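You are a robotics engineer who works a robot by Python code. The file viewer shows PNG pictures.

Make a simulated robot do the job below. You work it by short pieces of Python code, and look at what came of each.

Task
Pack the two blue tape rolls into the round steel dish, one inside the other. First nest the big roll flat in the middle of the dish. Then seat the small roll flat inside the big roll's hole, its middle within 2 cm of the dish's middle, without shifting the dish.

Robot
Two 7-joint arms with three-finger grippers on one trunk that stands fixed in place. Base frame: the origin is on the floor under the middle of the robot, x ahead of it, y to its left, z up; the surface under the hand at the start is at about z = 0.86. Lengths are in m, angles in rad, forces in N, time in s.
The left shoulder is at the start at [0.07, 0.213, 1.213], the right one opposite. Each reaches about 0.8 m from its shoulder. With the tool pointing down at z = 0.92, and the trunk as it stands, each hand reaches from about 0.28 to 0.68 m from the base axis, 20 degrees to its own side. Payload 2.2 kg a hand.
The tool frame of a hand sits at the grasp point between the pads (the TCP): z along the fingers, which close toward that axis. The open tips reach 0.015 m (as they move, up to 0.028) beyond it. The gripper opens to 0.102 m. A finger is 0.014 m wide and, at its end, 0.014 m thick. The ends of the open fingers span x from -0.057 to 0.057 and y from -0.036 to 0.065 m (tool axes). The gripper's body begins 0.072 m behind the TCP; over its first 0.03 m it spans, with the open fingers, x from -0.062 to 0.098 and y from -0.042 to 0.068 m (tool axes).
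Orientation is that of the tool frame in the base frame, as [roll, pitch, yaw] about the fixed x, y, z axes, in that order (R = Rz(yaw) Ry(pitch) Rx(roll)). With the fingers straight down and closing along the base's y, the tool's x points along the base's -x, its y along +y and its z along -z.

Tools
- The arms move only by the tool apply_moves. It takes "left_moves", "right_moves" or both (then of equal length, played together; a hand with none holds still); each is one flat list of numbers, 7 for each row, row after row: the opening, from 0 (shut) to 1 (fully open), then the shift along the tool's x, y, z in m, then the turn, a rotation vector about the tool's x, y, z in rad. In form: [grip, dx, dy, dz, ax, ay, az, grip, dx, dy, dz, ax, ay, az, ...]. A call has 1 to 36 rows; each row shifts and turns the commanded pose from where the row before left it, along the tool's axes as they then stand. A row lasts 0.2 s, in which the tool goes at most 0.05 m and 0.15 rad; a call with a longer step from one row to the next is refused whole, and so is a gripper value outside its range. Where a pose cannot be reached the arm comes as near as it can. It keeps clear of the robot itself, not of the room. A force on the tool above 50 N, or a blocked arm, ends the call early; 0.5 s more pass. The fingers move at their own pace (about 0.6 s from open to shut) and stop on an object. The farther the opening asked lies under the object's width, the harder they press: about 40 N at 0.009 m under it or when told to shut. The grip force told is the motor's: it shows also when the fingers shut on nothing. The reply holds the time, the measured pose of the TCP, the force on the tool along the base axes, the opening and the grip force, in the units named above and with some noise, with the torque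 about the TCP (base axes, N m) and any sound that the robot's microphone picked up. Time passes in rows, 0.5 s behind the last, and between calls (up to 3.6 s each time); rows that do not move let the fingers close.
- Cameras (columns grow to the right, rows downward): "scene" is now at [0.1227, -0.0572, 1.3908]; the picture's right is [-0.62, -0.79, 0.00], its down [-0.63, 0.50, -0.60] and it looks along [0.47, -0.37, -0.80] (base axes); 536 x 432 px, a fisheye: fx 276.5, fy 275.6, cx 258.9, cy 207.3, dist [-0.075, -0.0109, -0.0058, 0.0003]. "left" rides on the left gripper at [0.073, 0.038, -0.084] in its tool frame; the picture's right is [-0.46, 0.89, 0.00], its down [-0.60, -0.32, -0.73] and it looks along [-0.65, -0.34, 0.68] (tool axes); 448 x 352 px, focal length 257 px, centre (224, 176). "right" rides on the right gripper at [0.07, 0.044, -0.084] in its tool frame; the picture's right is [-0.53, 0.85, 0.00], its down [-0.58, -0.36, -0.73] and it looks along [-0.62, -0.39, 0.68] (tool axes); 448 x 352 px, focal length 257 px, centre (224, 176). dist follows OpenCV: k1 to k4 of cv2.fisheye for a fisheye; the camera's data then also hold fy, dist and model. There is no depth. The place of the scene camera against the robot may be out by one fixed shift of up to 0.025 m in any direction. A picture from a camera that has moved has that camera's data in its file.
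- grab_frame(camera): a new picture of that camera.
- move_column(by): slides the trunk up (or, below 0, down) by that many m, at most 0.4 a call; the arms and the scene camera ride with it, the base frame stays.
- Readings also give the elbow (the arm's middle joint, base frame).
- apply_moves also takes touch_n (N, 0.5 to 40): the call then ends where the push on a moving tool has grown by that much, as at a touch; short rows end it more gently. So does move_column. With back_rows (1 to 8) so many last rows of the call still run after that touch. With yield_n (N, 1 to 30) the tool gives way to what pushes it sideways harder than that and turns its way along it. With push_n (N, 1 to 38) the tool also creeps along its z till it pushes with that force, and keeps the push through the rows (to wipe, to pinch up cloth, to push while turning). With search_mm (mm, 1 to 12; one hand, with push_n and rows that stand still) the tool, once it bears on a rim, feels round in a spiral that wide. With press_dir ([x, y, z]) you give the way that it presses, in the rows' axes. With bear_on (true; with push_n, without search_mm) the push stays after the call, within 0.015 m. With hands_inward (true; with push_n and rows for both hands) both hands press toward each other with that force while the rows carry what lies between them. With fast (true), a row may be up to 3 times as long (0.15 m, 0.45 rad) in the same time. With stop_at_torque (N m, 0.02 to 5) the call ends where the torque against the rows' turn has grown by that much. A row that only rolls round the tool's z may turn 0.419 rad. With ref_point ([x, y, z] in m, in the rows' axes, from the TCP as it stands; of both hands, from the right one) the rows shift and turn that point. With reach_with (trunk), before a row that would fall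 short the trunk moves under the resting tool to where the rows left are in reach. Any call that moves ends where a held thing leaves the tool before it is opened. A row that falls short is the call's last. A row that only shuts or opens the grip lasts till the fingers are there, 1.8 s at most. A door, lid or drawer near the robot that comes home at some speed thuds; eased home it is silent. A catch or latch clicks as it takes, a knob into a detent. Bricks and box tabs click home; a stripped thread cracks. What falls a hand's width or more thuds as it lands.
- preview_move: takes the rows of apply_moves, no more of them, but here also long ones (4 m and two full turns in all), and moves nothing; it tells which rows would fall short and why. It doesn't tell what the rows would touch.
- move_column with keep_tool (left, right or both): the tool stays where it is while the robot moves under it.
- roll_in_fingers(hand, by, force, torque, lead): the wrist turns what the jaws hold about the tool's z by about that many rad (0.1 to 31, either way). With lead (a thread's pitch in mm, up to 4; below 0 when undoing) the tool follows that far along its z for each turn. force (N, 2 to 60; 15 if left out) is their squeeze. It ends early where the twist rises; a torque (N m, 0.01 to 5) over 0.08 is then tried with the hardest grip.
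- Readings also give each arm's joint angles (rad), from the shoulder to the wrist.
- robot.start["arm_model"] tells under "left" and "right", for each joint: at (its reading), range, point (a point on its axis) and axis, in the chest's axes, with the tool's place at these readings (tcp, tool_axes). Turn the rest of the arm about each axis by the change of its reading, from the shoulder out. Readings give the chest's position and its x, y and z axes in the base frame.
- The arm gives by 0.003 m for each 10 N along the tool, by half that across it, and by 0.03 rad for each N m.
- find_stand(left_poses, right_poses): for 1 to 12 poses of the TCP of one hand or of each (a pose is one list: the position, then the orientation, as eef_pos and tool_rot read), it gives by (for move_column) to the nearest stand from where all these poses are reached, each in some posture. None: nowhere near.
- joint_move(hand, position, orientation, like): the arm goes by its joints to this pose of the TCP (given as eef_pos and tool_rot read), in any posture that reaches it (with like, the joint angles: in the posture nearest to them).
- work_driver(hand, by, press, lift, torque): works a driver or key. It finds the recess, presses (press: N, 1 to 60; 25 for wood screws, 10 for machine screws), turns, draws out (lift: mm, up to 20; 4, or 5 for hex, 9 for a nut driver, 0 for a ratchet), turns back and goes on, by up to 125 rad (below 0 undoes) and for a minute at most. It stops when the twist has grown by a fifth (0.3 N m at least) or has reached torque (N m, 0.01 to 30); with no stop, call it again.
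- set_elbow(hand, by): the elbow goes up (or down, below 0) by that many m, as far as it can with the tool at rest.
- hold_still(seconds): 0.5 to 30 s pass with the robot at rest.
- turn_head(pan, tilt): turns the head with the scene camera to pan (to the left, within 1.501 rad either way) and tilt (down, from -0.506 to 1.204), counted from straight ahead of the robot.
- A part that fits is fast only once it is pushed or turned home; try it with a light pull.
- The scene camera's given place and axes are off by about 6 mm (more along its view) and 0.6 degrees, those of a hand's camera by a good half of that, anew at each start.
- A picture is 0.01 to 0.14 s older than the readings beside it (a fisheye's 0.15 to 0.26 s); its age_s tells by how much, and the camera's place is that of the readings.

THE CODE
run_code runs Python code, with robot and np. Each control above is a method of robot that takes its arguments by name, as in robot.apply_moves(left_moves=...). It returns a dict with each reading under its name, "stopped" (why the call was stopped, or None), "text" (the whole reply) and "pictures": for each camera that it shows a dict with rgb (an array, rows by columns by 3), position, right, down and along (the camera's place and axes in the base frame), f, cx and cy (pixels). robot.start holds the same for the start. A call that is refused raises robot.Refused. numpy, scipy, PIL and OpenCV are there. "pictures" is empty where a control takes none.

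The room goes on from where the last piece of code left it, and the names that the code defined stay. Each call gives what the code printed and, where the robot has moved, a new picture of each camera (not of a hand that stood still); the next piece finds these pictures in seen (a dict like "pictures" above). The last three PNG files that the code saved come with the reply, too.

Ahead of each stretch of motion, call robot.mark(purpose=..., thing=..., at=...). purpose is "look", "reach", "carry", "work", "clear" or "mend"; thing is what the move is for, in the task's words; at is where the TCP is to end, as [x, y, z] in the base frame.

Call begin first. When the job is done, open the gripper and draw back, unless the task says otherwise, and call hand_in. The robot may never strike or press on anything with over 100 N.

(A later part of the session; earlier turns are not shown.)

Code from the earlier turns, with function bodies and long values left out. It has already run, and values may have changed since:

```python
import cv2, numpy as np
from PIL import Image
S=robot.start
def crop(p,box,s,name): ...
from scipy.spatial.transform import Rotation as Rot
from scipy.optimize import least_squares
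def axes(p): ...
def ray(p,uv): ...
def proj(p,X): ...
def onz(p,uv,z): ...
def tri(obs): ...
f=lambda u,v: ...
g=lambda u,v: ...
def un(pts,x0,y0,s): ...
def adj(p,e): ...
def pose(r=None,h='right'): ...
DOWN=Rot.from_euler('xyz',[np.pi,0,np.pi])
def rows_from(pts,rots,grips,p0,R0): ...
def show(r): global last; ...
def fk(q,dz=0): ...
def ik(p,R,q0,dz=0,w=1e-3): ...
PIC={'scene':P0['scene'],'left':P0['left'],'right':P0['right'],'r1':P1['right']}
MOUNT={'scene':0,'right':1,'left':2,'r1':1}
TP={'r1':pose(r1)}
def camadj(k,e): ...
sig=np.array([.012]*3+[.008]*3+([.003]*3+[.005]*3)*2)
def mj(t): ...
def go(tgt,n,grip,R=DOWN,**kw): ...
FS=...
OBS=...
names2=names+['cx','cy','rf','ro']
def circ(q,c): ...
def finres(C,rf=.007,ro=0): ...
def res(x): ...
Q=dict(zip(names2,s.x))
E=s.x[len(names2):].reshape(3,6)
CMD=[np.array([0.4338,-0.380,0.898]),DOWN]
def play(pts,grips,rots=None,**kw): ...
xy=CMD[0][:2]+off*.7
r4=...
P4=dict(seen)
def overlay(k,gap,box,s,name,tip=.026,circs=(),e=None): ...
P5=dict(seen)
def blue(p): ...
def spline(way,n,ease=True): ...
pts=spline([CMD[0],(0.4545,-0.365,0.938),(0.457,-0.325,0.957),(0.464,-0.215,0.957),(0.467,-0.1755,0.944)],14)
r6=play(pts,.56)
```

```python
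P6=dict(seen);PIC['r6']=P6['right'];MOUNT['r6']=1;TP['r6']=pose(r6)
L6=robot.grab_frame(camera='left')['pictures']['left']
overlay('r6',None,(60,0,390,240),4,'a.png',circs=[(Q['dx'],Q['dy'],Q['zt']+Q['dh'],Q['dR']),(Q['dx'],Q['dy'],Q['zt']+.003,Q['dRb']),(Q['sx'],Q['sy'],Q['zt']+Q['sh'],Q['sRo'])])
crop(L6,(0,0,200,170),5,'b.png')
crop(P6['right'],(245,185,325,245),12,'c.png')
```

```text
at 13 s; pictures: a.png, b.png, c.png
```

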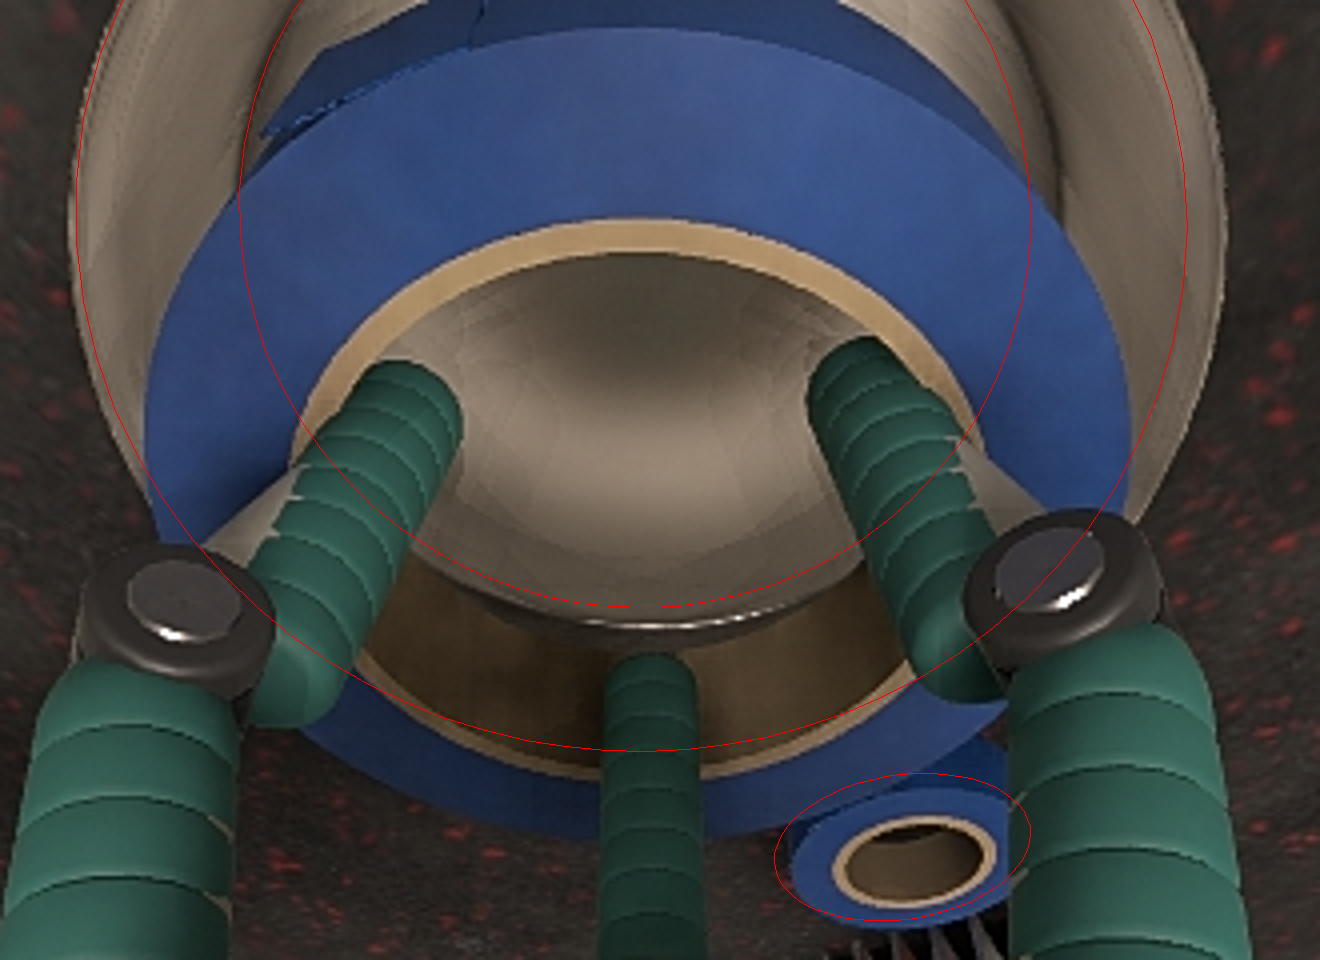

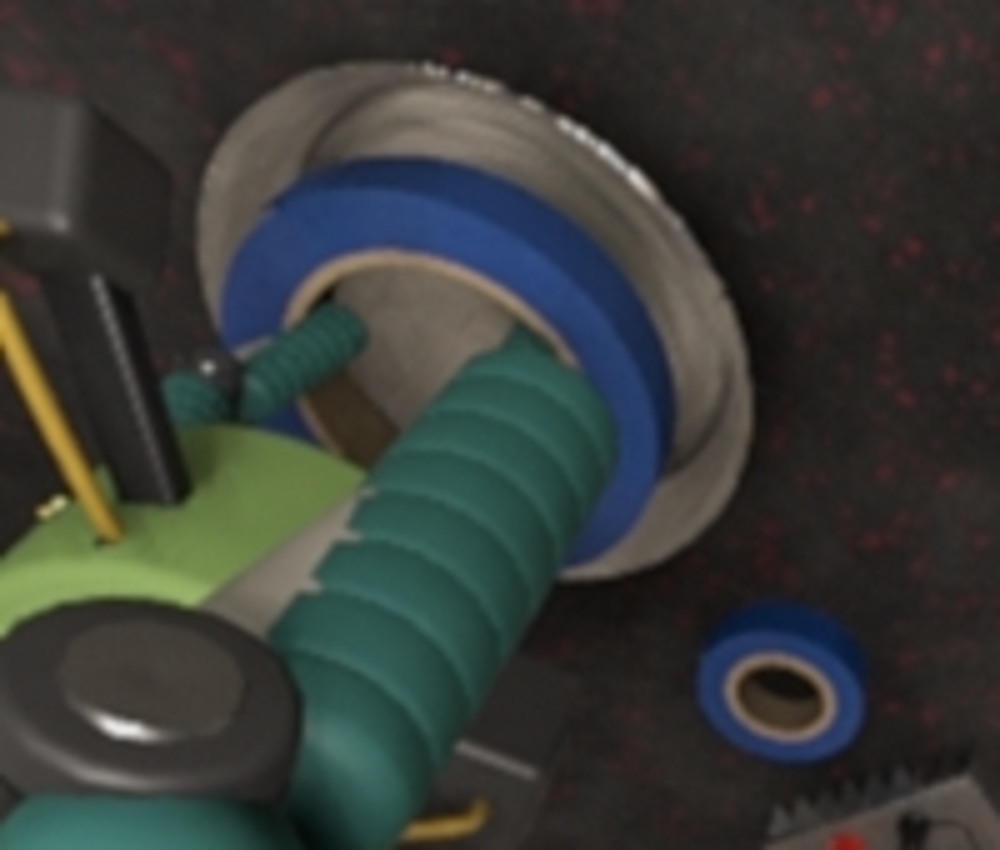

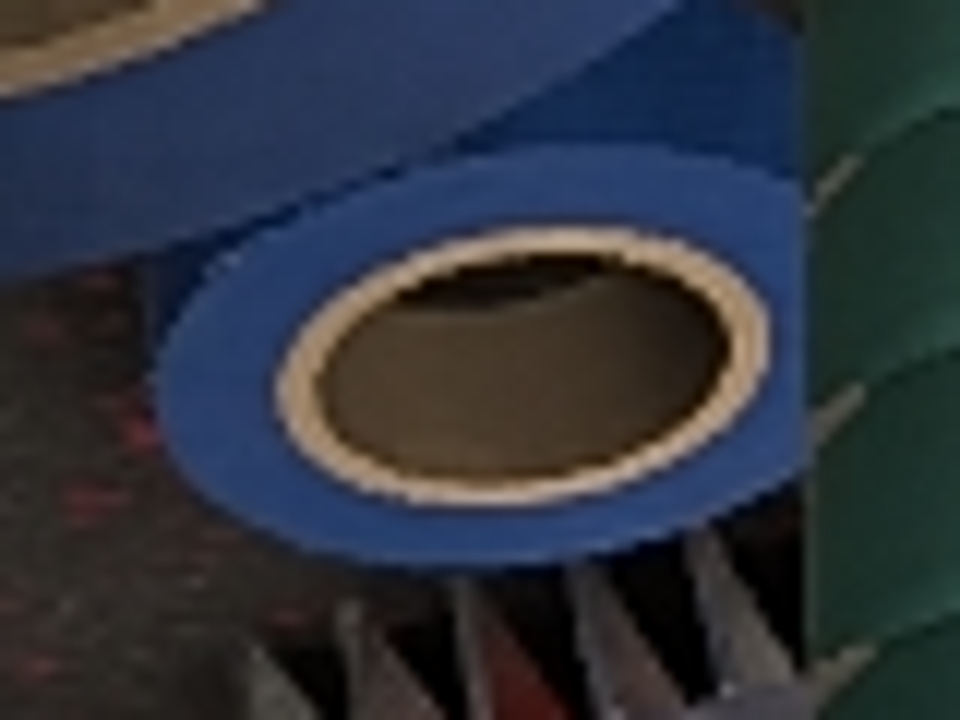

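```python
PIC['l6']=L6;MOUNT['l6']=2
OBS+=[('r6','dr',un([(110,5),(80,95),(67,210),(77,330),(105,430),(140,505),(1175,5),(1210,100),(1228,220),(1218,330),(1185,440),(1145,515)],60,0,4)),
('r6','db',un([(280,5),(253,80),(240,160),(1005,5),(1040,90),(1059,190),(450,570),(540,612),(650,628),(750,614),(840,575)],60,0,4)),
('r6','hto',un([(145,420),(175,285),(250,180),(380,85),(500,43),(630,27),(780,47),(900,92),(1020,180),(1100,290),(1131,420),(330,748),(450,808),(590,839),(720,836),(850,800),(960,740)],60,0,4)),
('r6','hti',un([(410,330),(480,287),(560,260),(640,252),(720,260),(800,288),(860,326),(420,708),(500,748),(590,767),(720,763),(800,738),(880,688)],60,0,4)),
('r6','sto',un([(157,385),(200,290),(320,205),(470,158),(590,146),(720,158),(790,180),(200,475),(320,545),(480,568),(640,548),(790,478)],245,185,12)),
('r6','sti',un([(318,392),(360,320),(460,272),(570,254),(680,275),(731,340),(690,410),(600,462),(490,481),(380,463)],245,185,12)),
('r6','sbi',un([(410,302),(480,312),(560,295),(610,270)],245,185,12)),
('right','sti',un([(338,555),(365,465),(432,378),(515,324),(595,308),(660,330),(686,390),(660,475),(590,562),(505,615),(425,630),(365,608)],370,5,14)),
('l6','hto',un([(222,320),(245,255),(310,205),(390,188),(480,210),(570,275),(635,365),(657,450),(635,520)],0,0,5)),
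]
names3=names2+['hx','hy','hz','sRi','tilt']
_c2=circ
def circ(q,c):
    if c[0]=='h': return q['hx'],q['hy'],q['hz'],q['bRo'] if c[2]=='o' else q['bRi']
    if c=='sti': return q['sx'],q['sy'],q['zt']+q['sh'],q['sRi']
    if c=='sbi': return q['sx'],q['sy'],q['zt'],q['sRi']
    return _c2(q,c)
def finres(C,rf,ro,tilt):
    r=[]
    for k,a,gap,pts in FS:
        p,R=TP[k]; o=R.inv().apply(C[k]['position']-p); d=R.inv().apply(ray(C[k],pts))
        u=np.array([np.cos(np.radians(a)),np.sin(np.radians(a)),0])
        c=(gap/2+.007+ro)*u+[0,0,.015 if gap>.09 else .026]; ax=np.array([0,0,1])-tilt*u
        n=np.cross(d,ax);n/=np.linalg.norm(n,axis=1,keepdims=True)
        r+=list(np.abs(n@(c-o))-rf)
    return np.array(r)
def res(x,wf=1):
    q=dict(zip(names3,x)); e=x[len(names3):]
    C={k:camadj(k,e[6*MOUNT[k]:6*MOUNT[k]+6]) for k in PIC}
    r=[]
    for k,c,pts in OBS:
        cx,cy,z,R=circ(q,c); X=onz(C[k],pts,z)
        r+=list((np.hypot(X[:,0]-cx,X[:,1]-cy)-R)/(.001 if k in('scene','left','right','l6') or c=='db' else .0005))
    p,R=TP['r6'];h=p+R.apply([0,0,.01])
    return np.r_[r,wf*finres(C,q['rf'],q['ro'],q['tilt'])/.0006,e/sig,(q['zt']-.86)/.005,(q['hx']-h[0])/.001,(q['hy']-h[1])/.001,(q['hz']-(q['zt']+q['bh']+p[2]-.899))/.0007,(q['rf']-.007)/.001,q['ro']/.002,q['tilt']/.05]
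for wf in (0,1):
    s=least_squares(res,np.r_[[Q[n] for n in names2],.466,-.177,.931,.0175,0,E.ravel()],x_scale=.01,args=(wf,))
    sd=np.sqrt(np.diag(np.linalg.inv(s.jac.T@s.jac)))
    print({n:(round(v,4),round(d,4)) for n,v,d in zip(names3,s.x.tolist(),sd.tolist())})
    print(s.x[len(names3):].reshape(3,6).round(4),np.sqrt(np.mean(s.fun**2)))
Q=dict(zip(names3,s.x));E=s.x[len(names3):].reshape(3,6)
print((finres({k:camadj(k,E[MOUNT[k]]) for k in PIC},Q['rf'],Q['ro'],Q['tilt'])*1000).round(1))
```

```text
{'zt': (0.8576, 0.0021), 'bx': (0.4328, 0.0009), 'by': (-0.3811, 0.0009), 'bRo': (0.0558, 0.0002), 'bRc': (0.0396, 0.0002), 'bRi': (0.0376, 0.0001), 'bh': (0.0246, 0.0003), 'sx': (0.619, 0.0011), 'sy': (-0.1933, 0.001), 'sRo': (0.0313, 0.0001), 'sRc': (0.0193, 0.0002), 'sh': (0.0181, 0.0002), 'dx': (0.468, 0.001), 'dy': (-0.1766, 0.0009), 'dR': (0.0768, 0.0002), 'dh': (0.038, 0.0005), 'dRb': (0.0661, 0.0003), 'cx': (0.4543, 0.0009), 'cy': (-0.3762, 0.0009), 'rf': (0.007, 0.001), 'ro': (0.0, 0.002), 'hx': (0.4655, 0.0009), 'hy': (-0.1764, 0.0009), 'hz': (0.9278, 0.0021), 'sRi': (0.0167, 0.0001), 'tilt': (0.0, 0.05)}
[[ 0.0174 -0.0019 -0.0086 -0.0118 -0.0051 -0.0098]
 [-0.0007  0.0005  0.0072  0.0062  0.0084  0.0067]
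 [ 0.0007  0.0033 -0.0039  0.0064  0.0029  0.0026]] 0.9162704690399687
{'zt': (0.8583, 0.0021), 'bx': (0.4328, 0.0004), 'by': (-0.3791, 0.0003), 'bRo': (0.0557, 0.0002), 'bRc': (0.0396, 0.0002), 'bRi': (0.0376, 0.0001), 'bh': (0.0243, 0.0003), 'sx': (0.6184, 0.0007), 'sy': (-0.1907, 0.0004), 'sRo': (0.0313, 0.0001), 'sRc': (0.0193, 0.0002), 'sh': (0.0182, 0.0002), 'dx': (0.4678, 0.0005), 'dy': (-0.1746, 0.0003), 'dR': (0.0767, 0.0002), 'dh': (0.0377, 0.0005), 'dRb': (0.0659, 0.0002), 'cx': (0.4541, 0.0004), 'cy': (-0.3742, 0.0003), 'rf': (0.0069, 0.0001), 'ro': (0.0008, 0.0003), 'hx': (0.4654, 0.0004), 'hy': (-0.1745, 0.0003), 'hz': (0.9281, 0.002), 'sRi': (0.0167, 0.0001), 'tilt': (0.0281, 0.0087)}
[[ 0.0168 -0.0021 -0.0097 -0.0133 -0.0065 -0.0116]
 [ 0.0005 -0.0001  0.0064  0.0057  0.0117  0.0043]
 [ 0.0017  0.0028 -0.0043  0.0074  0.0042  0.0018]] 1.0124176958027389
[ 0.5  0.4  0.2 -0.  -0.7 -0.7 -0.8 -0.7 -0.7 -0.8 -0.4 -0.8 -1.   0.4
  0.7  0.8  1.   1.1  0.9  1.   1.   1.  -0.5 -0.5 -0.7 -0.8 -1.  -0.5
 -0.3  0.7  0.6  0.5  0.5 -0.8 -0.7 -0.6 -0.6  0.9  0.7  0.7 -1.  -0.9
 -0.8  0.9  0.8  0.8]
at 13 s; pictures: none, as the robot has not moved
```

```python
xy=CMD[0][:2]+[0.0025,-0.0002]
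robot.mark(purpose="carry",thing="big blue tape roll",at=[0.4684,-0.1769,0.901])
r7=play([(xy[0]-.001,xy[1],0.940),(*xy,0.931),(*xy,0.921),(*xy,0.913),(*xy,0.909)],.56)
r8=play([(*xy,z) for z in (0.907,0.905,0.903,0.9015,0.900,0.899,0.898)],.56,touch_n=2.5)
print(r8['text'])
```

```text
{'stopped': None, 'time': 14.1, 'right_eef_pos': [0.4693, -0.1764, 0.9101], 'right_tool_rot': [-3.141, 0.001, 3.139], 'right_force': [0.5, -0.7, 4.0], 'right_moment': [0.02, -0.02, -0.02], 'right_finger_gap': 0.0544, 'right_gripper_force': 0.1, 'right_joint angles': [1.025, 0.7, -1.127, 1.778, -1.962, 1.716, -2.183], 'right_elbow': [0.2881, -0.3891, 1.0949]}
cmd [ 0.4695 -0.1757  0.909 ] meas-cmd [-0.0002 -0.0007  0.0011]
{'stopped': "stopped in row 3 (right hand): the force on the tool changed by as much as was asked; the commanded pose now lies on the row's line, as far along as the tool got", 'time': 15.2, 'right_eef_pos': [0.4695, -0.1764, 0.9083], 'right_tool_rot': [-3.141, -0.001, 3.141], 'right_force': [-0.6, 1.0, -0.9], 'right_moment': [-0.01, -0.01, 0.01], 'right_finger_gap': 0.0542, 'right_gripper_force': 0.1, 'right_joint angles': [1.023, 0.7, -1.129, 1.778, -1.963, 1.714, -2.183], 'right_elbow': [0.2899, -0.3886, 1.0959]}
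cmd [ 0.4695 -0.1757  0.898 ] meas-cmd [-0.     -0.0007  0.0103]
time: 15.2
left_eef_pos: [0.4769, 0.0283, 1.1806]
left_tool_rot: [3.139, 0.001, -3.141]
left_force: [0.1, -1.2, -0.2]
left_moment: [0.04, 0.02, -0.02]
left_finger_gap: 0.0999
left_gripper_force: 0.0
left_joint angles: [1.925, 0.265, -1.471, 1.391, -1.26, 1.813, -1.96]
left_elbow: [0.3509, 0.2651, 1.3168]
right_eef_pos: [0.4695, -0.1764, 0.9083]
right_tool_rot: [-3.141, -0.001, 3.141]
right_force: [-0.6, 1.0, -0.9]
right_moment: [-0.01, -0.01, 0.01]
right_finger_gap: 0.0542
right_gripper_force: 0.1
right_joint angles: [1.023, 0.7, -1.129, 1.778, -1.963, 1.714, -2.183]
right_elbow: [0.2899, -0.3886, 1.0959]
right joints allow a turn about the tool's z of: [5.236, -0.873]
trunk travel left (down, up): [-0.75, 0.19]
chest position: [0.0008, 0.0, 1.2121]
chest axes: [[1.0, 0.0, -0.0003], [0.0, 1.0, 0.0001], [0.0003, -0.0001, 1.0]]
head pan, tilt: [-0.667, 0.927]
stopped in row 3 (right hand): the force on the tool changed by as much as was asked; the commanded pose now lies on the row's line, as far along as the tool got
at 15 s; pictures: scene, right
```

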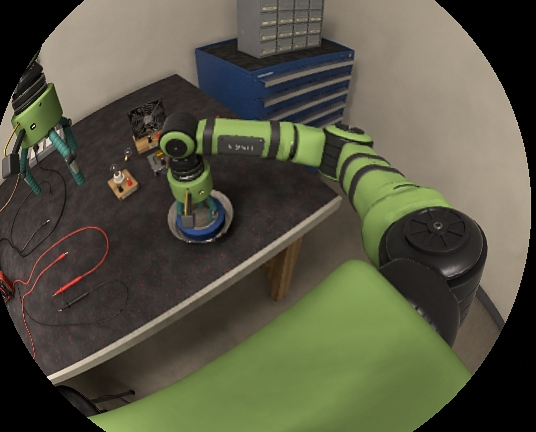

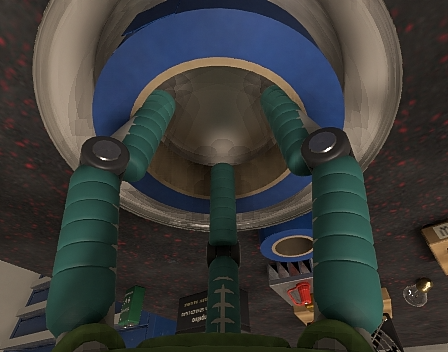

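```python
P8=dict(seen);PIC['r8']=P8['right'];MOUNT['r8']=1;TP['r8']=pose(r8)
L8=robot.grab_frame(camera='left')['pictures']['left']
crop(P8['right'],(20,0,420,250),3,'a.png')
crop(L8,(0,0,200,170),5,'b.png')
crop(P8['scene'],(160,170,240,250),12,'c.png')
```

```text
at 15 s; pictures: a.png, b.png, c.png
```

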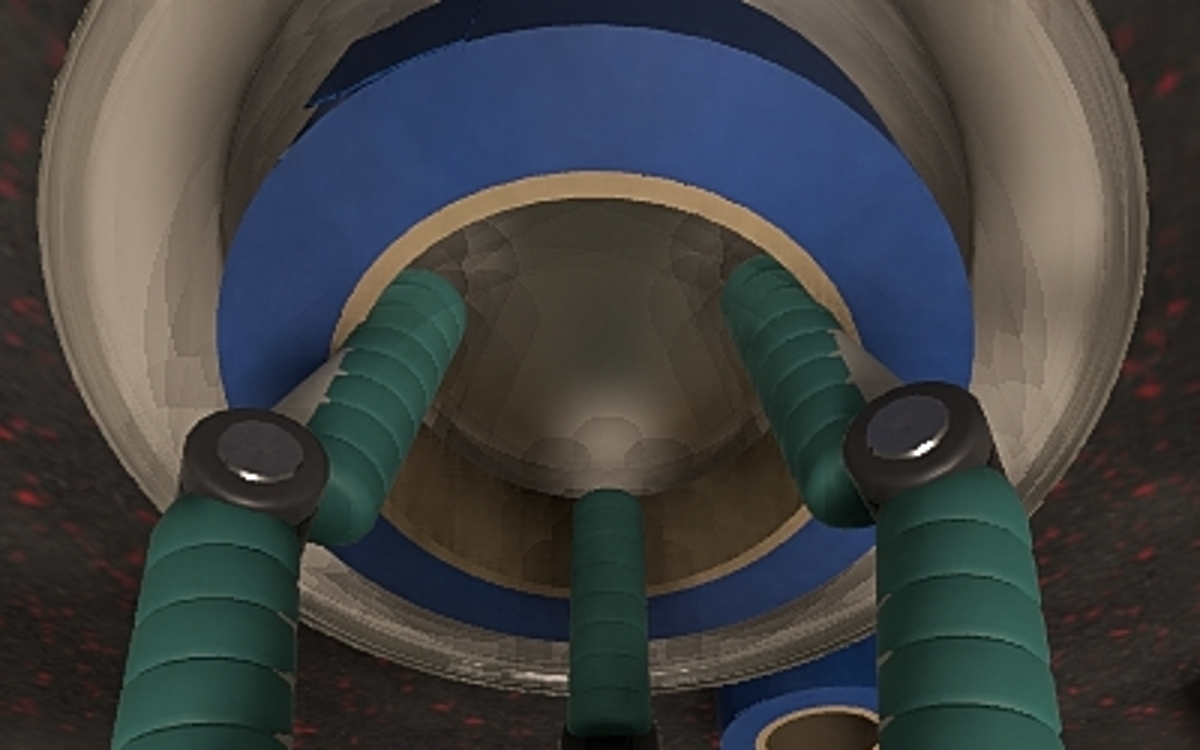

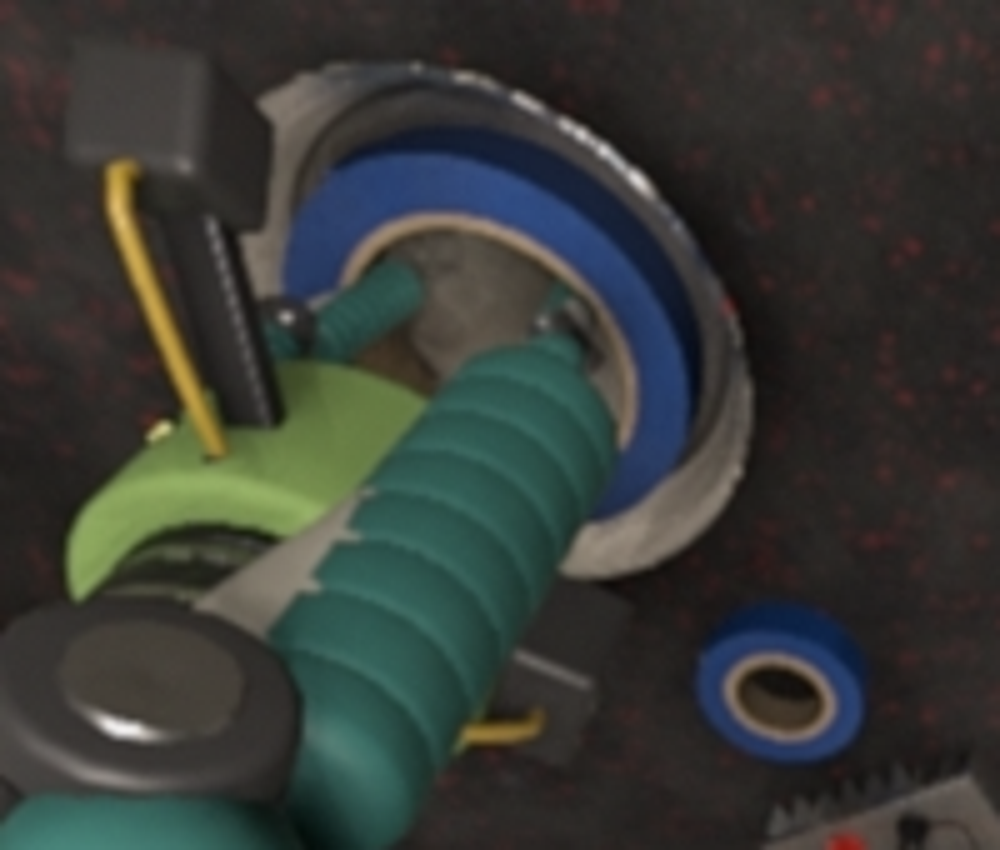

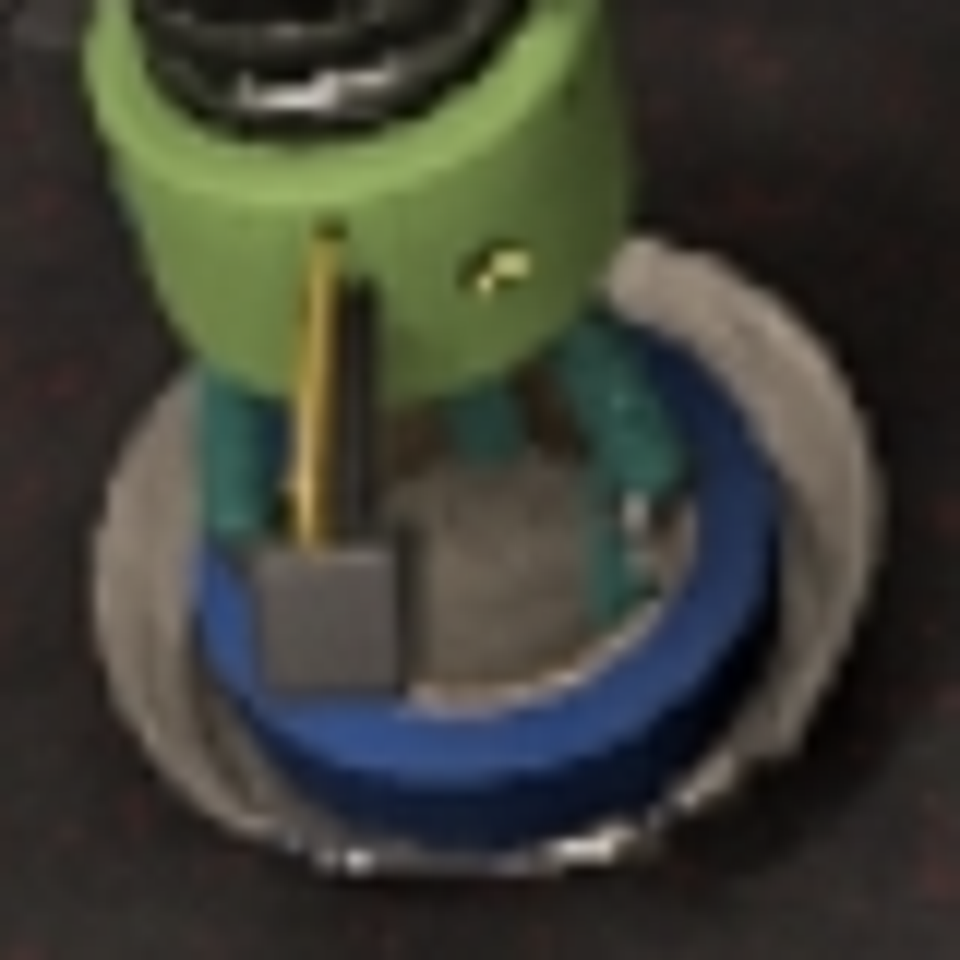

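```python
OBS+=[('r8','dr',un([(78,5),(48,100),(37,210),(52,330),(100,440),(160,515),(330,622),(450,675),(560,694),(680,690),(1090,5),(1130,100),(1149,220),(1135,330),(1095,430),(1045,500)],20,0,3)),
('r8','db',un([(300,5),(255,70),(228,160),(900,5),(945,90),(970,185)],20,0,3)),
('r8','pto',un([(216,320),(240,220),(300,135),(400,66),(500,33),(600,24),(700,35),(800,72),(890,143),(950,225),(975,320),(350,568),(450,618),(560,640),(660,637),(760,607),(850,555)],20,0,3)),
('r8','pti',un([(420,262),(470,226),(530,205),(597,198),(660,204),(720,226),(765,256),(425,545),(490,578),(560,592),(660,588),(730,562),(795,515)],20,0,3)),
('r8','pbi',un([(440,440),(480,472),(550,495),(660,491),(720,467),(765,430)],20,0,3)),
]
names4=names3+['px','py','pz','dzf']
_c3=circ
def circ(q,c):
    if c[0]=='p': return q['px'],q['py'],q['pz']-(q['bh'] if c[1]=='b' else 0),q['bRo'] if c[2]=='o' else q['bRi']
    if c=='db': return q['dx'],q['dy'],q['zt']+q['dzf'],q['dRb']
    return _c3(q,c)
def res(x,wf=1):
    q=dict(zip(NM,x)); e=x[len(NM):]
    C={k:camadj(k,e[6*MOUNT[k]:6*MOUNT[k]+6]) for k in PIC}
    r=[]
    for k,c,pts in OBS:
        cx,cy,z,R=circ(q,c); X=onz(C[k],pts,z)
        r+=list((np.hypot(X[:,0]-cx,X[:,1]-cy)-R)/(.001 if k in('scene','left','right','l6') or c=='db' else .0005))
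    p,R=TP['r6'];h=p+R.apply([0,0,.01])
    return np.r_[r,wf*finres(C,q['rf'],q['ro'],q['tilt'])/.0006,e/sig,(q['zt']-.86)/.005,(q['hx']-h[0])/.001,(q['hy']-h[1])/.001,(q['hz']-(q['zt']+q['bh']+p[2]-.899))/.0007,(q['rf']-.007)/.001,q['ro']/.002,q['tilt']/.05]
def fit(extra={},wf=1):
    global Q,E,NM
    q=dict(Q);q.update(extra);NM=list(q)
    s=least_squares(res,np.r_[[q[n] for n in NM],E.ravel()],x_scale=.01,args=(wf,))
    sd=np.sqrt(np.diag(np.linalg.inv(s.jac.T@s.jac)))
    print({n:(round(v,4),round(d,4)) for n,v,d in zip(NM,s.x.tolist(),sd.tolist())})
    Q=dict(zip(NM,s.x));E=s.x[len(NM):].reshape(3,6);print(E.round(4),np.sqrt(np.mean(s.fun**2)))
fit(dict(px=.469,py=-.176,pz=.895,dzf=.012))
# tilt of the placed roll
C=camadj('r8',E[1])
def rt(x):
    n=np.array([x[3],x[4],1]);n/=np.linalg.norm(n);r=[]
    for k,c,pts in OBS:
        if k=='r8' and c[0]=='p':
            c0=x[:3]-(n*Q['bh'] if c[1]=='b' else 0); d=ray(C,pts); t=((c0-C['position'])@n)/(d@n)
            r+=list(np.linalg.norm(C['position']+d*t[:,None]-c0,axis=1)-(Q['bRo'] if c[2]=='o' else Q['bRi']))
    return r
print('roll centre, tilt',least_squares(rt,[.469,-.176,.895,0,0],x_scale=.01).x.round(4))
```

```text
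{'zt': (0.8584, 0.0021), 'bx': (0.4332, 0.0004), 'by': (-0.3795, 0.0003), 'bRo': (0.0559, 0.0001), 'bRc': (0.0396, 0.0002), 'bRi': (0.0379, 0.0001), 'bh': (0.025, 0.0002), 'sx': (0.62, 0.0007), 'sy': (-0.192, 0.0005), 'sRo': (0.0314, 0.0001), 'sRc': (0.0194, 0.0002), 'sh': (0.0185, 0.0002), 'dx': (0.4668, 0.0004), 'dy': (-0.1743, 0.0003), 'dR': (0.0758, 0.0002), 'dh': (0.0408, 0.0004), 'dRb': (0.0635, 0.0003), 'cx': (0.4548, 0.0004), 'cy': (-0.3745, 0.0003), 'rf': (0.0069, 0.0001), 'ro': (0.0007, 0.0003), 'hx': (0.4657, 0.0004), 'hy': (-0.1747, 0.0003), 'hz': (0.9293, 0.002), 'sRi': (0.0169, 0.0001), 'tilt': (0.0281, 0.0087), 'px': (0.4685, 0.0004), 'py': (-0.1769, 0.0003), 'pz': (0.8977, 0.002), 'dzf': (0.011, 0.0008)}
[[ 0.0143 -0.0001 -0.0089 -0.0089 -0.0033 -0.0076]
 [ 0.0011  0.001   0.0053  0.0048  0.0069  0.0067]
 [ 0.0009  0.0007 -0.0053  0.0018  0.0055 -0.0042]] 1.0333031288051235
roll centre, tilt [ 0.4686 -0.1763  0.8982  0.0192  0.0101]
at 15 s; pictures: none, as the robot has not moved
```

```python
CMD[0]=np.array([0.4695,-0.1757,0.908])
robot.mark(purpose="clear",thing="big blue tape roll",at=[0.4695,-0.1764,0.93])
ra=play([CMD[0].copy()],.33)
assert ra['right_finger_gap']<0.04
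robot.mark(purpose="reach",thing="small blue tape roll",at=[0.620,-0.1935,0.917])
pts=spline([CMD[0],(0.470,-0.1757,0.930),(0.490,-0.178,0.951),(0.575,-0.188,0.951),(0.613,-0.192,0.936),(0.6205,-0.1925,0.917)],12)
print(np.round(pts,3))
print(robot.preview_move(right_moves=rows_from(pts,[DOWN]*12,[0]*12,*CMD))['text'])
r9=play(pts,0.0)
```

```text
{'stopped': None, 'time': 16.0, 'right_eef_pos': [0.4692, -0.1761, 0.9099], 'right_tool_rot': [-3.141, -0.001, 3.141], 'right_force': [-0.5, 0.3, 0.3], 'right_mean force': [-0.16, -0.06, -0.14], 'right_moment': [-0.01, 0.02, 0.04], 'right_finger_gap': 0.0314, 'right_gripper_force': 0.0, 'right_joint angles': [1.025, 0.7, -1.129, 1.778, -1.962, 1.714, -2.183], 'right_elbow': [0.2909, -0.3894, 1.0949]}
cmd [ 0.4695 -0.1757  0.908 ] meas-cmd [-0.0003 -0.0004  0.0019]
[[ 0.47  -0.176  0.912]
 [ 0.47  -0.176  0.923]
 [ 0.473 -0.176  0.938]
 [ 0.49  -0.178  0.951]
 [ 0.511 -0.18   0.951]
 [ 0.536 -0.184  0.951]
 [ 0.562 -0.187  0.951]
 [ 0.585 -0.189  0.95 ]
 [ 0.606 -0.191  0.942]
 [ 0.616 -0.192  0.932]
 [ 0.62  -0.192  0.921]
 [ 0.62  -0.192  0.917]]
every row is in reach
{'stopped': None, 'time': 18.8, 'right_eef_pos': [0.6199, -0.1937, 0.9192], 'right_tool_rot': [-3.139, -0.001, 3.141], 'right_force': [0.3, 0.1, 0.1], 'right_moment': [-0.01, -0.01, -0.02], 'right_finger_gap': 0.0, 'right_gripper_force': 40.1, 'right_joint angles': [1.279, 0.326, -1.176, 0.812, -1.974, 1.588, -2.716], 'right_elbow': [0.3529, -0.2851, 1.1368]}
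cmd [ 0.6205 -0.1925  0.917 ] meas-cmd [-0.0006 -0.0012  0.0022]
at 19 s; pictures: scene, right
```

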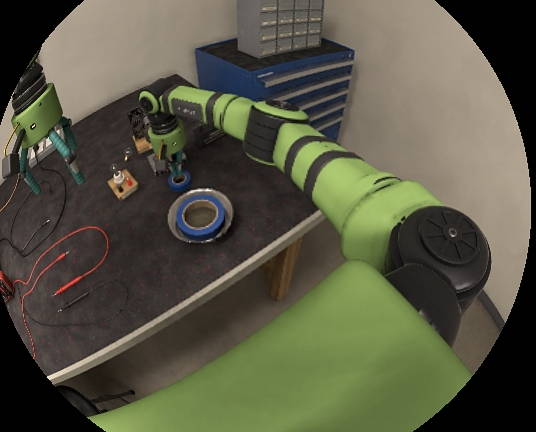

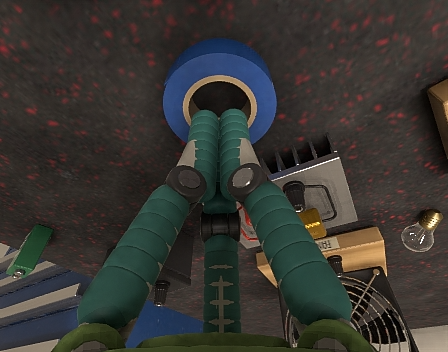

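```python
P9=dict(seen);PIC['r9']=P9['right'];MOUNT['r9']=1;TP['r9']=pose(r9)
L9=robot.grab_frame(camera='left')['pictures']['left']
crop(P9['right'],(150,30,290,220),6,'a.png')
crop(L9,(110,95,200,185),11,'b.png')
overlay('r9',0,(150,30,290,220),6,'c.png',tip=.028,circs=[(Q['sx'],Q['sy'],Q['zt']+Q['sh'],Q['sRi']),(Q['sx'],Q['sy'],Q['zt']+Q['sh'],Q['sRo'])])
```

```text
at 19 s; pictures: a.png, b.png, c.png
```

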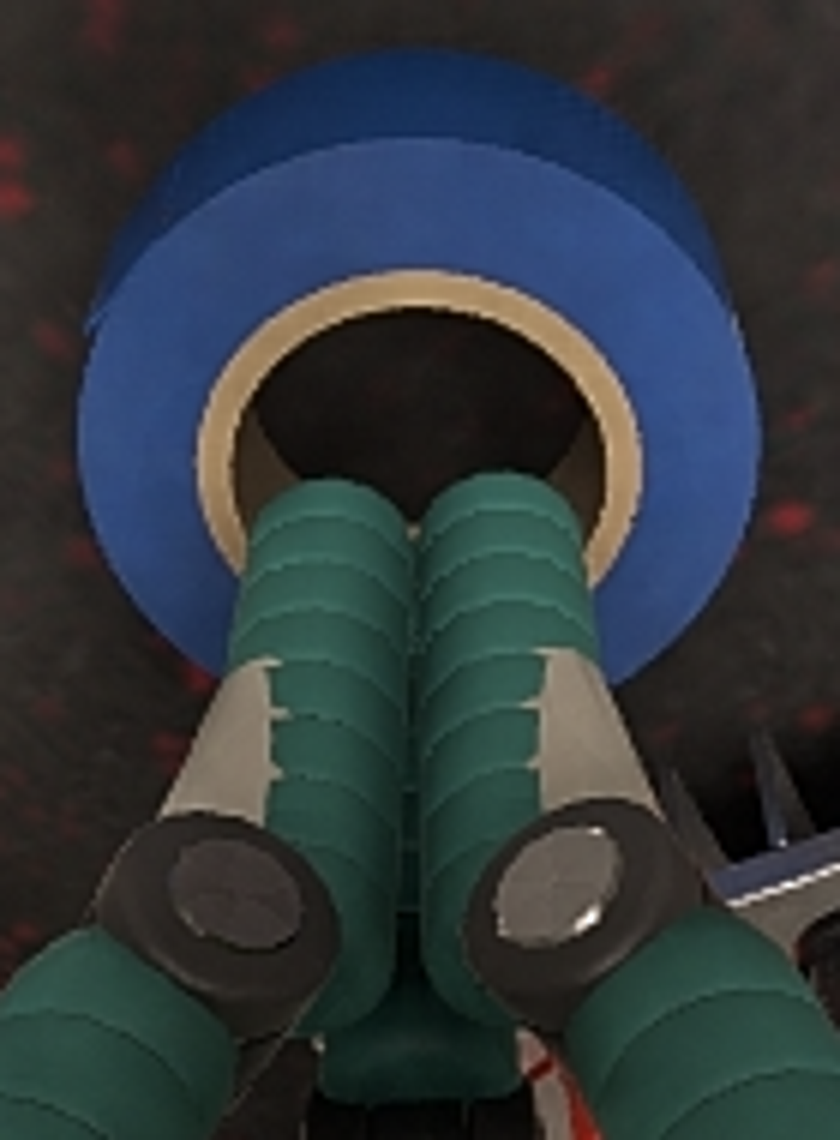

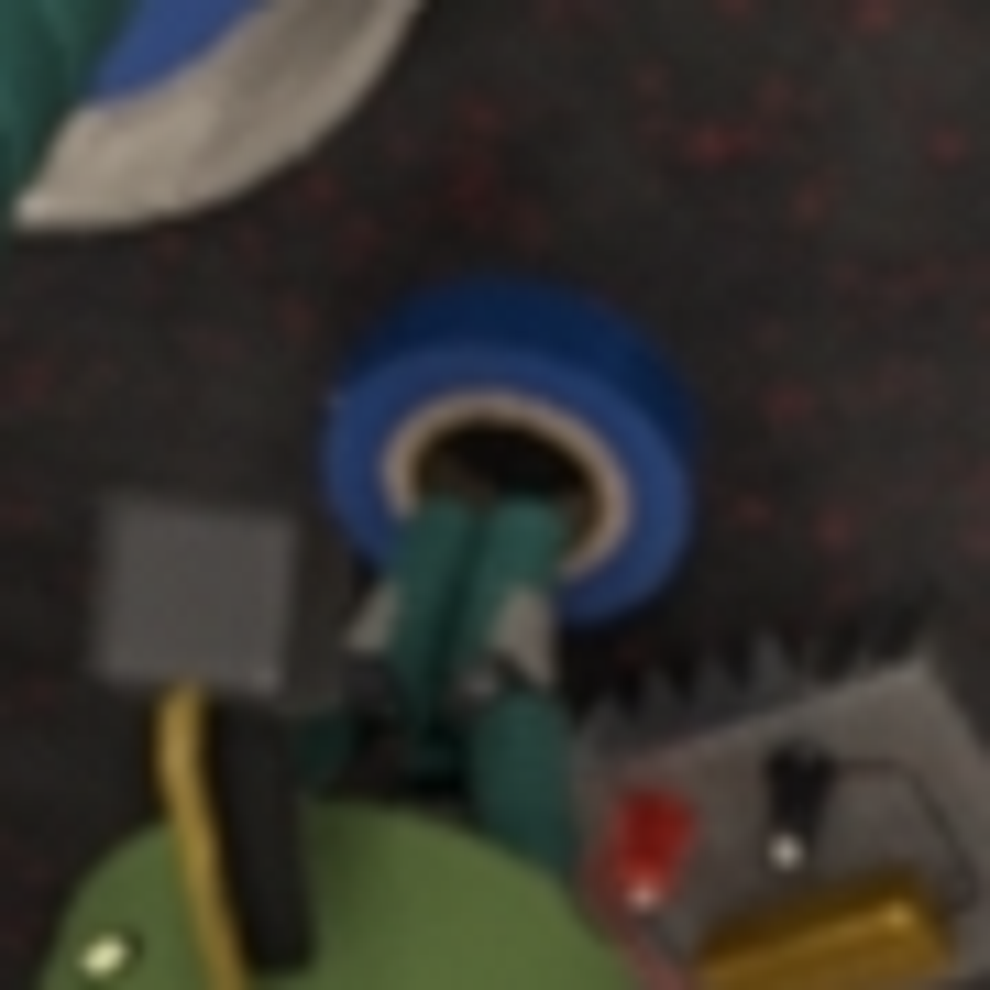

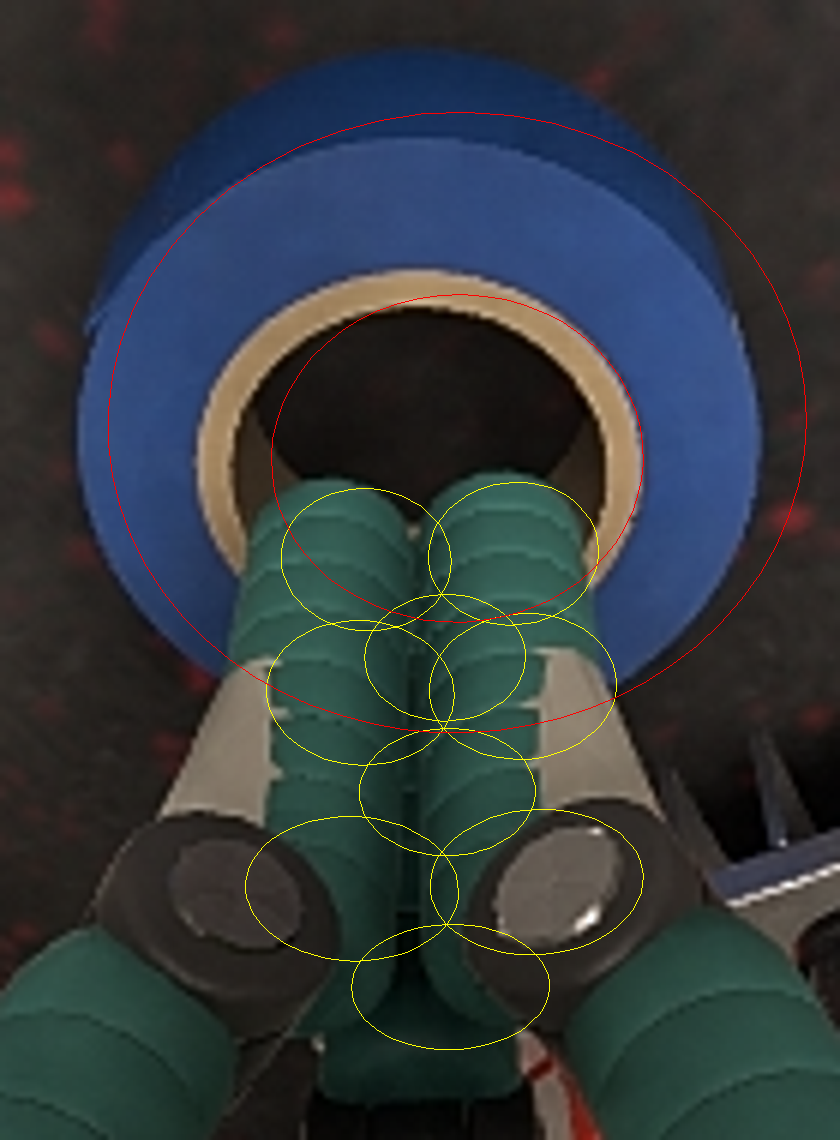

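```python
TP['right']=pose(S)
rel=[]
for k in ('right','r1','r2','r3','r4','r6','r8','r9'):
    p,R=TP[k]; o=R.inv().apply(PIC[k]['position']-p); Rc=R.inv()*Rot.from_matrix(axes(PIC[k]).T)
    rel.append((o,Rc)); print(k,o.round(4),Rc.as_rotvec().round(4))
```

```text
right [ 0.0695  0.0441 -0.0832] [-0.4791 -0.8677  1.9952]
r1 [ 0.0703  0.0433 -0.0837] [-0.4779 -0.8663  1.9917]
r2 [ 0.0692  0.0446 -0.0858] [-0.4771 -0.8627  1.9918]
r3 [ 0.0707  0.044  -0.0832] [-0.48   -0.865   1.9922]
r4 [ 0.0701  0.0434 -0.0832] [-0.4774 -0.8645  1.991 ]
r6 [ 0.0711  0.0465 -0.086 ] [-0.4805 -0.8667  1.9934]
r8 [ 0.0708  0.0448 -0.0854] [-0.4773 -0.8694  1.9916]
r9 [ 0.0706  0.0425 -0.084 ] [-0.4784 -0.8664  1.9944]
at 19 s; pictures: none, as the robot has not moved
```

```python
o_c=np.array([0.0702,0.044,-0.084]); R_c=Rot.from_matrix(np.mean([b.as_matrix() for a,b in rel],0))
def toolof(p):
    R=Rot.from_matrix(axes(p).T)*R_c.inv(); return p['position']-R.apply(o_c),R
RK=['right','r1','r2','r3','r4','r6','r8','r9']
for k in RK: TP[k]=toolof(PIC[k])
OBS+=[('r9','sto',un([(78,430),(100,320),(165,232),(260,170),(340,145),(420,137),(510,147),(600,180),(690,255),(745,345),(762,440),(745,535),(700,615),(630,677),(100,540),(150,615),(215,672)],150,30,6)),
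('r9','sti',un([(233,465),(250,395),(295,345),(355,317),(420,308),(490,318),(550,350),(592,402),(608,470),(598,520),(243,520)],150,30,6)),
('r9','sbo',un([(190,155),(280,82),(350,56),(420,47),(500,56),(580,92),(660,165)],150,30,6))]
FS+=[('r9',330,0.,un([(245,545),(237,600),(230,650),(410,600),(405,750),(398,900)],150,30,6)),
     ('r9',90,0.,un([(584,535),(591,590),(597,640),(417,600),(419,750),(421,900)],150,30,6))]
for i,k in enumerate(RK):
    for a in 'xyz': Q.setdefault('n'+k+a,0.)
def res(x,wf=1):
    q=dict(zip(NM,x)); e=x[len(NM):]
    C={k:camadj(k,e[6*MOUNT[k]:6*MOUNT[k]+6]) for k in PIC}
    fr=finres(C,q['rf'],q['ro'],q['tilt']); nz=[]
    N={k:np.array([q.get('n'+k+a,0) for a in 'xyz']) for k in PIC}
    r=[]
    for k,c,pts in OBS:
        cx,cy,z,R=circ(q,c); Ck=dict(C[k]);Ck['position']=Ck['position']+N[k]; X=onz(Ck,pts,z)
        r+=list((np.hypot(X[:,0]-cx,X[:,1]-cy)-R)/(.001 if k in('scene','left','right','l6') or c=='db' else .0003))
    p,R=TP['r6'];h=p+N['r6']+R.apply([0,0,.01])
    return np.r_[r,wf*fr/.0004,e/sig,[q[n]/.0007 for n in NM if n[0]=='n'],(q['zt']-.86)/.005,(q['hx']-h[0])/.0007,(q['hy']-h[1])/.0007,(q['hz']-(q['zt']+q['bh']+h[2]+.01-.899))/.001,(q['rf']-.007)/.001,q['ro']/.002,q['tilt']/.05]
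for wf in (0,1):
    fit(wf=wf)
    p,R=TP['r9'];p=p+[Q['nr9'+a] for a in 'xyz']
    print('TCP',p.round(4),'hole - axis',(np.array([Q['sx'],Q['sy']])-(p+R.apply([0,0,.03]))[:2]).round(4),'top below TCP',round(p[2]-Q['zt']-Q['sh'],4))
print((finres({k:camadj(k,E[MOUNT[k]]) for k in PIC},Q['rf'],Q['ro'],Q['tilt'])*1000).round(1))
```

```text
{'zt': (0.8593, 0.0021), 'bx': (0.4333, 0.0008), 'by': (-0.3796, 0.0008), 'bRo': (0.0557, 0.0002), 'bRc': (0.0394, 0.0002), 'bRi': (0.0379, 0.0001), 'bh': (0.0247, 0.0002), 'sx': (0.6194, 0.0009), 'sy': (-0.1943, 0.0008), 'sRo': (0.0311, 0.0001), 'sRc': (0.0193, 0.0002), 'sh': (0.0185, 0.0001), 'dx': (0.4664, 0.0008), 'dy': (-0.1753, 0.0008), 'dR': (0.0751, 0.0003), 'dh': (0.0416, 0.0006), 'dRb': (0.0629, 0.0003), 'cx': (0.4542, 0.001), 'cy': (-0.3742, 0.001), 'rf': (0.007, 0.001), 'ro': (-0.0, 0.002), 'hx': (0.4654, 0.0008), 'hy': (-0.176, 0.0008), 'hz': (0.93, 0.0021), 'sRi': (0.017, 0.0001), 'tilt': (0.0, 0.05), 'px': (0.4681, 0.0008), 'py': (-0.1772, 0.0008), 'pz': (0.8991, 0.0021), 'dzf': (0.0121, 0.0008), 'nrightx': (-0.0006, 0.0005), 'nrighty': (0.0015, 0.0005), 'nrightz': (-0.0002, 0.0006), 'nr1x': (0.0003, 0.0005), 'nr1y': (0.0001, 0.0004), 'nr1z': (0.0001, 0.0004), 'nr2x': (0.0, 0.0007), 'nr2y': (-0.0, 0.0007), 'nr2z': (-0.0005, 0.0004), 'nr3x': (-0.0, 0.0007), 'nr3y': (-0.0, 0.0007), 'nr3z': (-0.0, 0.0007), 'nr4x': (-0.0, 0.0007), 'nr4y': (0.0, 0.0007), 'nr4z': (-0.0, 0.0007), 'nr6x': (0.0004, 0.0004), 'nr6y': (-0.0019, 0.0004), 'nr6z': (-0.0006, 0.0004), 'nr8x': (0.0002, 0.0004), 'nr8y': (-0.0008, 0.0004), 'nr8z': (0.0004, 0.0004), 'nr9x': (-0.0, 0.0005), 'nr9y': (0.0011, 0.0005), 'nr9z': (0.0008, 0.0005)}
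[[ 0.0111  0.001  -0.0049 -0.0059  0.0017 -0.0042]
 [ 0.0023  0.0006  0.0046  0.0007 -0.0007  0.0075]
 [-0.0009  0.0003 -0.0036 -0.0006  0.0034 -0.0025]] 1.2038587030079435
TCP [ 0.6194 -0.1942  0.92  ] hole - axis [-0.     -0.0001] top below TCP 0.0422
{'zt': (0.8595, 0.0021), 'bx': (0.4337, 0.0005), 'by': (-0.3796, 0.0005), 'bRo': (0.0557, 0.0002), 'bRc': (0.0394, 0.0002), 'bRi': (0.0378, 0.0001), 'bh': (0.0247, 0.0002), 'sx': (0.6195, 0.0006), 'sy': (-0.1941, 0.0005), 'sRo': (0.0311, 0.0001), 'sRc': (0.0193, 0.0002), 'sh': (0.0185, 0.0001), 'dx': (0.4667, 0.0005), 'dy': (-0.1754, 0.0004), 'dR': (0.0751, 0.0003), 'dh': (0.0415, 0.0006), 'dRb': (0.0629, 0.0003), 'cx': (0.4544, 0.0008), 'cy': (-0.3742, 0.0007), 'rf': (0.0069, 0.0001), 'ro': (0.001, 0.0002), 'hx': (0.4657, 0.0005), 'hy': (-0.1761, 0.0004), 'hz': (0.93, 0.0021), 'sRi': (0.017, 0.0001), 'tilt': (0.0245, 0.0053), 'px': (0.4683, 0.0005), 'py': (-0.1773, 0.0004), 'pz': (0.8992, 0.0021), 'dzf': (0.0119, 0.0008), 'nrightx': (-0.0005, 0.0005), 'nrighty': (0.0015, 0.0005), 'nrightz': (-0.0002, 0.0006), 'nr1x': (0.0004, 0.0004), 'nr1y': (0.0001, 0.0004), 'nr1z': (0.0001, 0.0004), 'nr2x': (0.0, 0.0007), 'nr2y': (-0.0, 0.0007), 'nr2z': (-0.0005, 0.0004), 'nr3x': (-0.0, 0.0007), 'nr3y': (-0.0, 0.0007), 'nr3z': (0.0, 0.0007), 'nr4x': (0.0, 0.0007), 'nr4y': (-0.0, 0.0007), 'nr4z': (-0.0, 0.0007), 'nr6x': (0.0003, 0.0004), 'nr6y': (-0.0019, 0.0004), 'nr6z': (-0.0006, 0.0004), 'nr8x': (0.0001, 0.0004), 'nr8y': (-0.0009, 0.0004), 'nr8z': (0.0004, 0.0004), 'nr9x': (-0.0002, 0.0005), 'nr9y': (0.0013, 0.0004), 'nr9z': (0.0007, 0.0005)}
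[[ 0.0114  0.0005 -0.0047 -0.0062  0.001  -0.0054]
 [ 0.0023  0.0008  0.0047  0.0005  0.0004  0.0063]
 [-0.001   0.0005 -0.0034 -0.0002  0.004  -0.0031]] 1.213483904306481
TCP [ 0.6193 -0.194   0.92  ] hole - axis [ 0.0002 -0.    ] top below TCP 0.042
[ 0.1  0.  -0.2 -0.4  0.   0.  -0.1 -0.  -0.  -0.1  0.1 -0.2 -0.3 -0.3
 -0.1 -0.2 -0.1 -0.1  0.3  0.3  0.3  0.2  0.1  0.1  0.1  0.  -0.5 -0.1
  0.2  0.2  0.2  0.1  0.1 -0.  -0.1 -0.2 -0.3  0.1  0.   0.  -0.  -0.
 -0.1  0.   0.   0.1  0.3  0.1 -0.  -0.3 -0.   0.   0.1 -0.  -0.2  0.1
  0.2  0.3]
at 19 s; pictures: none, as the robot has not moved
```

```python
xy=CMD[0][:2].copy()
robot.mark(purpose="reach",thing="small blue tape roll",at=[0.6195,-0.194,0.893])
r10=play([(*xy,z) for z in (0.913,0.908,0.903,0.898,0.894,0.891)],0.0,touch_n=3)
if r10['stopped'] is None:
    r11=play([CMD[0].copy()],0.14)
```

```text
{'stopped': None, 'time': 20.5, 'right_eef_pos': [0.6201, -0.1924, 0.8921], 'right_tool_rot': [-3.141, -0.001, 3.141], 'right_force': [-0.4, 0.3, 0.0], 'right_moment': [-0.02, -0.01, 0.0], 'right_finger_gap': 0.0, 'right_gripper_force': 39.9, 'right_joint angles': [1.246, 0.302, -1.192, 0.756, -1.983, 1.531, -2.737], 'right_elbow': [0.3558, -0.2743, 1.128]}
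cmd [ 0.6205 -0.1925  0.891 ] meas-cmd [-0.0004  0.0001  0.0011]
{'stopped': None, 'time': 21.0, 'right_eef_pos': [0.6202, -0.1924, 0.8925], 'right_tool_rot': [-3.139, -0.001, 3.141], 'right_force': [-0.3, -0.7, 1.1], 'right_mean force': [0.2, -0.22, 0.52], 'right_moment': [0.0, 0.01, -0.03], 'right_finger_gap': 0.0112, 'right_gripper_force': 0.0, 'right_joint angles': [1.248, 0.3, -1.192, 0.756, -1.984, 1.531, -2.737], 'right_elbow': [0.3558, -0.2743, 1.128]}
cmd [ 0.6205 -0.1925  0.891 ] meas-cmd [-0.0003  0.0001  0.0015]
at 21 s; pictures: scene, right
```

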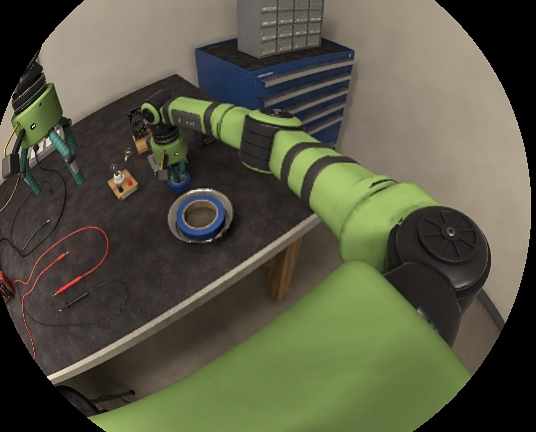

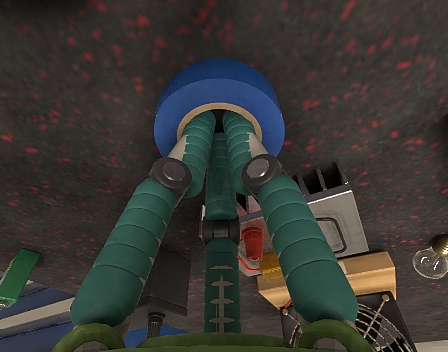

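```python
P11=dict(seen)
robot.mark(purpose="carry",thing="small blue tape roll",at=[0.4683,-0.1773,0.906])
pts=spline([CMD[0],(0.620,-0.1925,0.912),(0.610,-0.1915,0.938),(0.575,-0.188,0.954),(0.50,-0.180,0.954),(0.4688,-0.1768,0.942)],14)
print(np.round(pts,3))
r12=play(pts,0.14)
```

```text
[[ 0.62  -0.192  0.894]
 [ 0.62  -0.192  0.902]
 [ 0.62  -0.192  0.914]
 [ 0.615 -0.192  0.93 ]
 [ 0.605 -0.191  0.943]
 [ 0.585 -0.189  0.952]
 [ 0.565 -0.187  0.954]
 [ 0.544 -0.185  0.954]
 [ 0.523 -0.182  0.954]
 [ 0.505 -0.181  0.954]
 [ 0.49  -0.179  0.952]
 [ 0.479 -0.178  0.947]
 [ 0.471 -0.177  0.943]
 [ 0.469 -0.177  0.942]]
{'stopped': None, 'time': 24.2, 'right_eef_pos': [0.4677, -0.1773, 0.9436], 'right_tool_rot': [-3.139, 0.001, 3.141], 'right_force': [0.6, 0.5, 0.4], 'right_moment': [0.03, 0.02, -0.04], 'right_finger_gap': 0.0112, 'right_gripper_force': 0.0, 'right_joint angles': [1.115, 0.724, -1.154, 1.815, -1.878, 1.747, -2.149], 'right_elbow': [0.2957, -0.3922, 1.1153]}
cmd [ 0.4688 -0.1768  0.942 ] meas-cmd [-0.0011 -0.0005  0.0016]
at 24 s; pictures: scene, right
```

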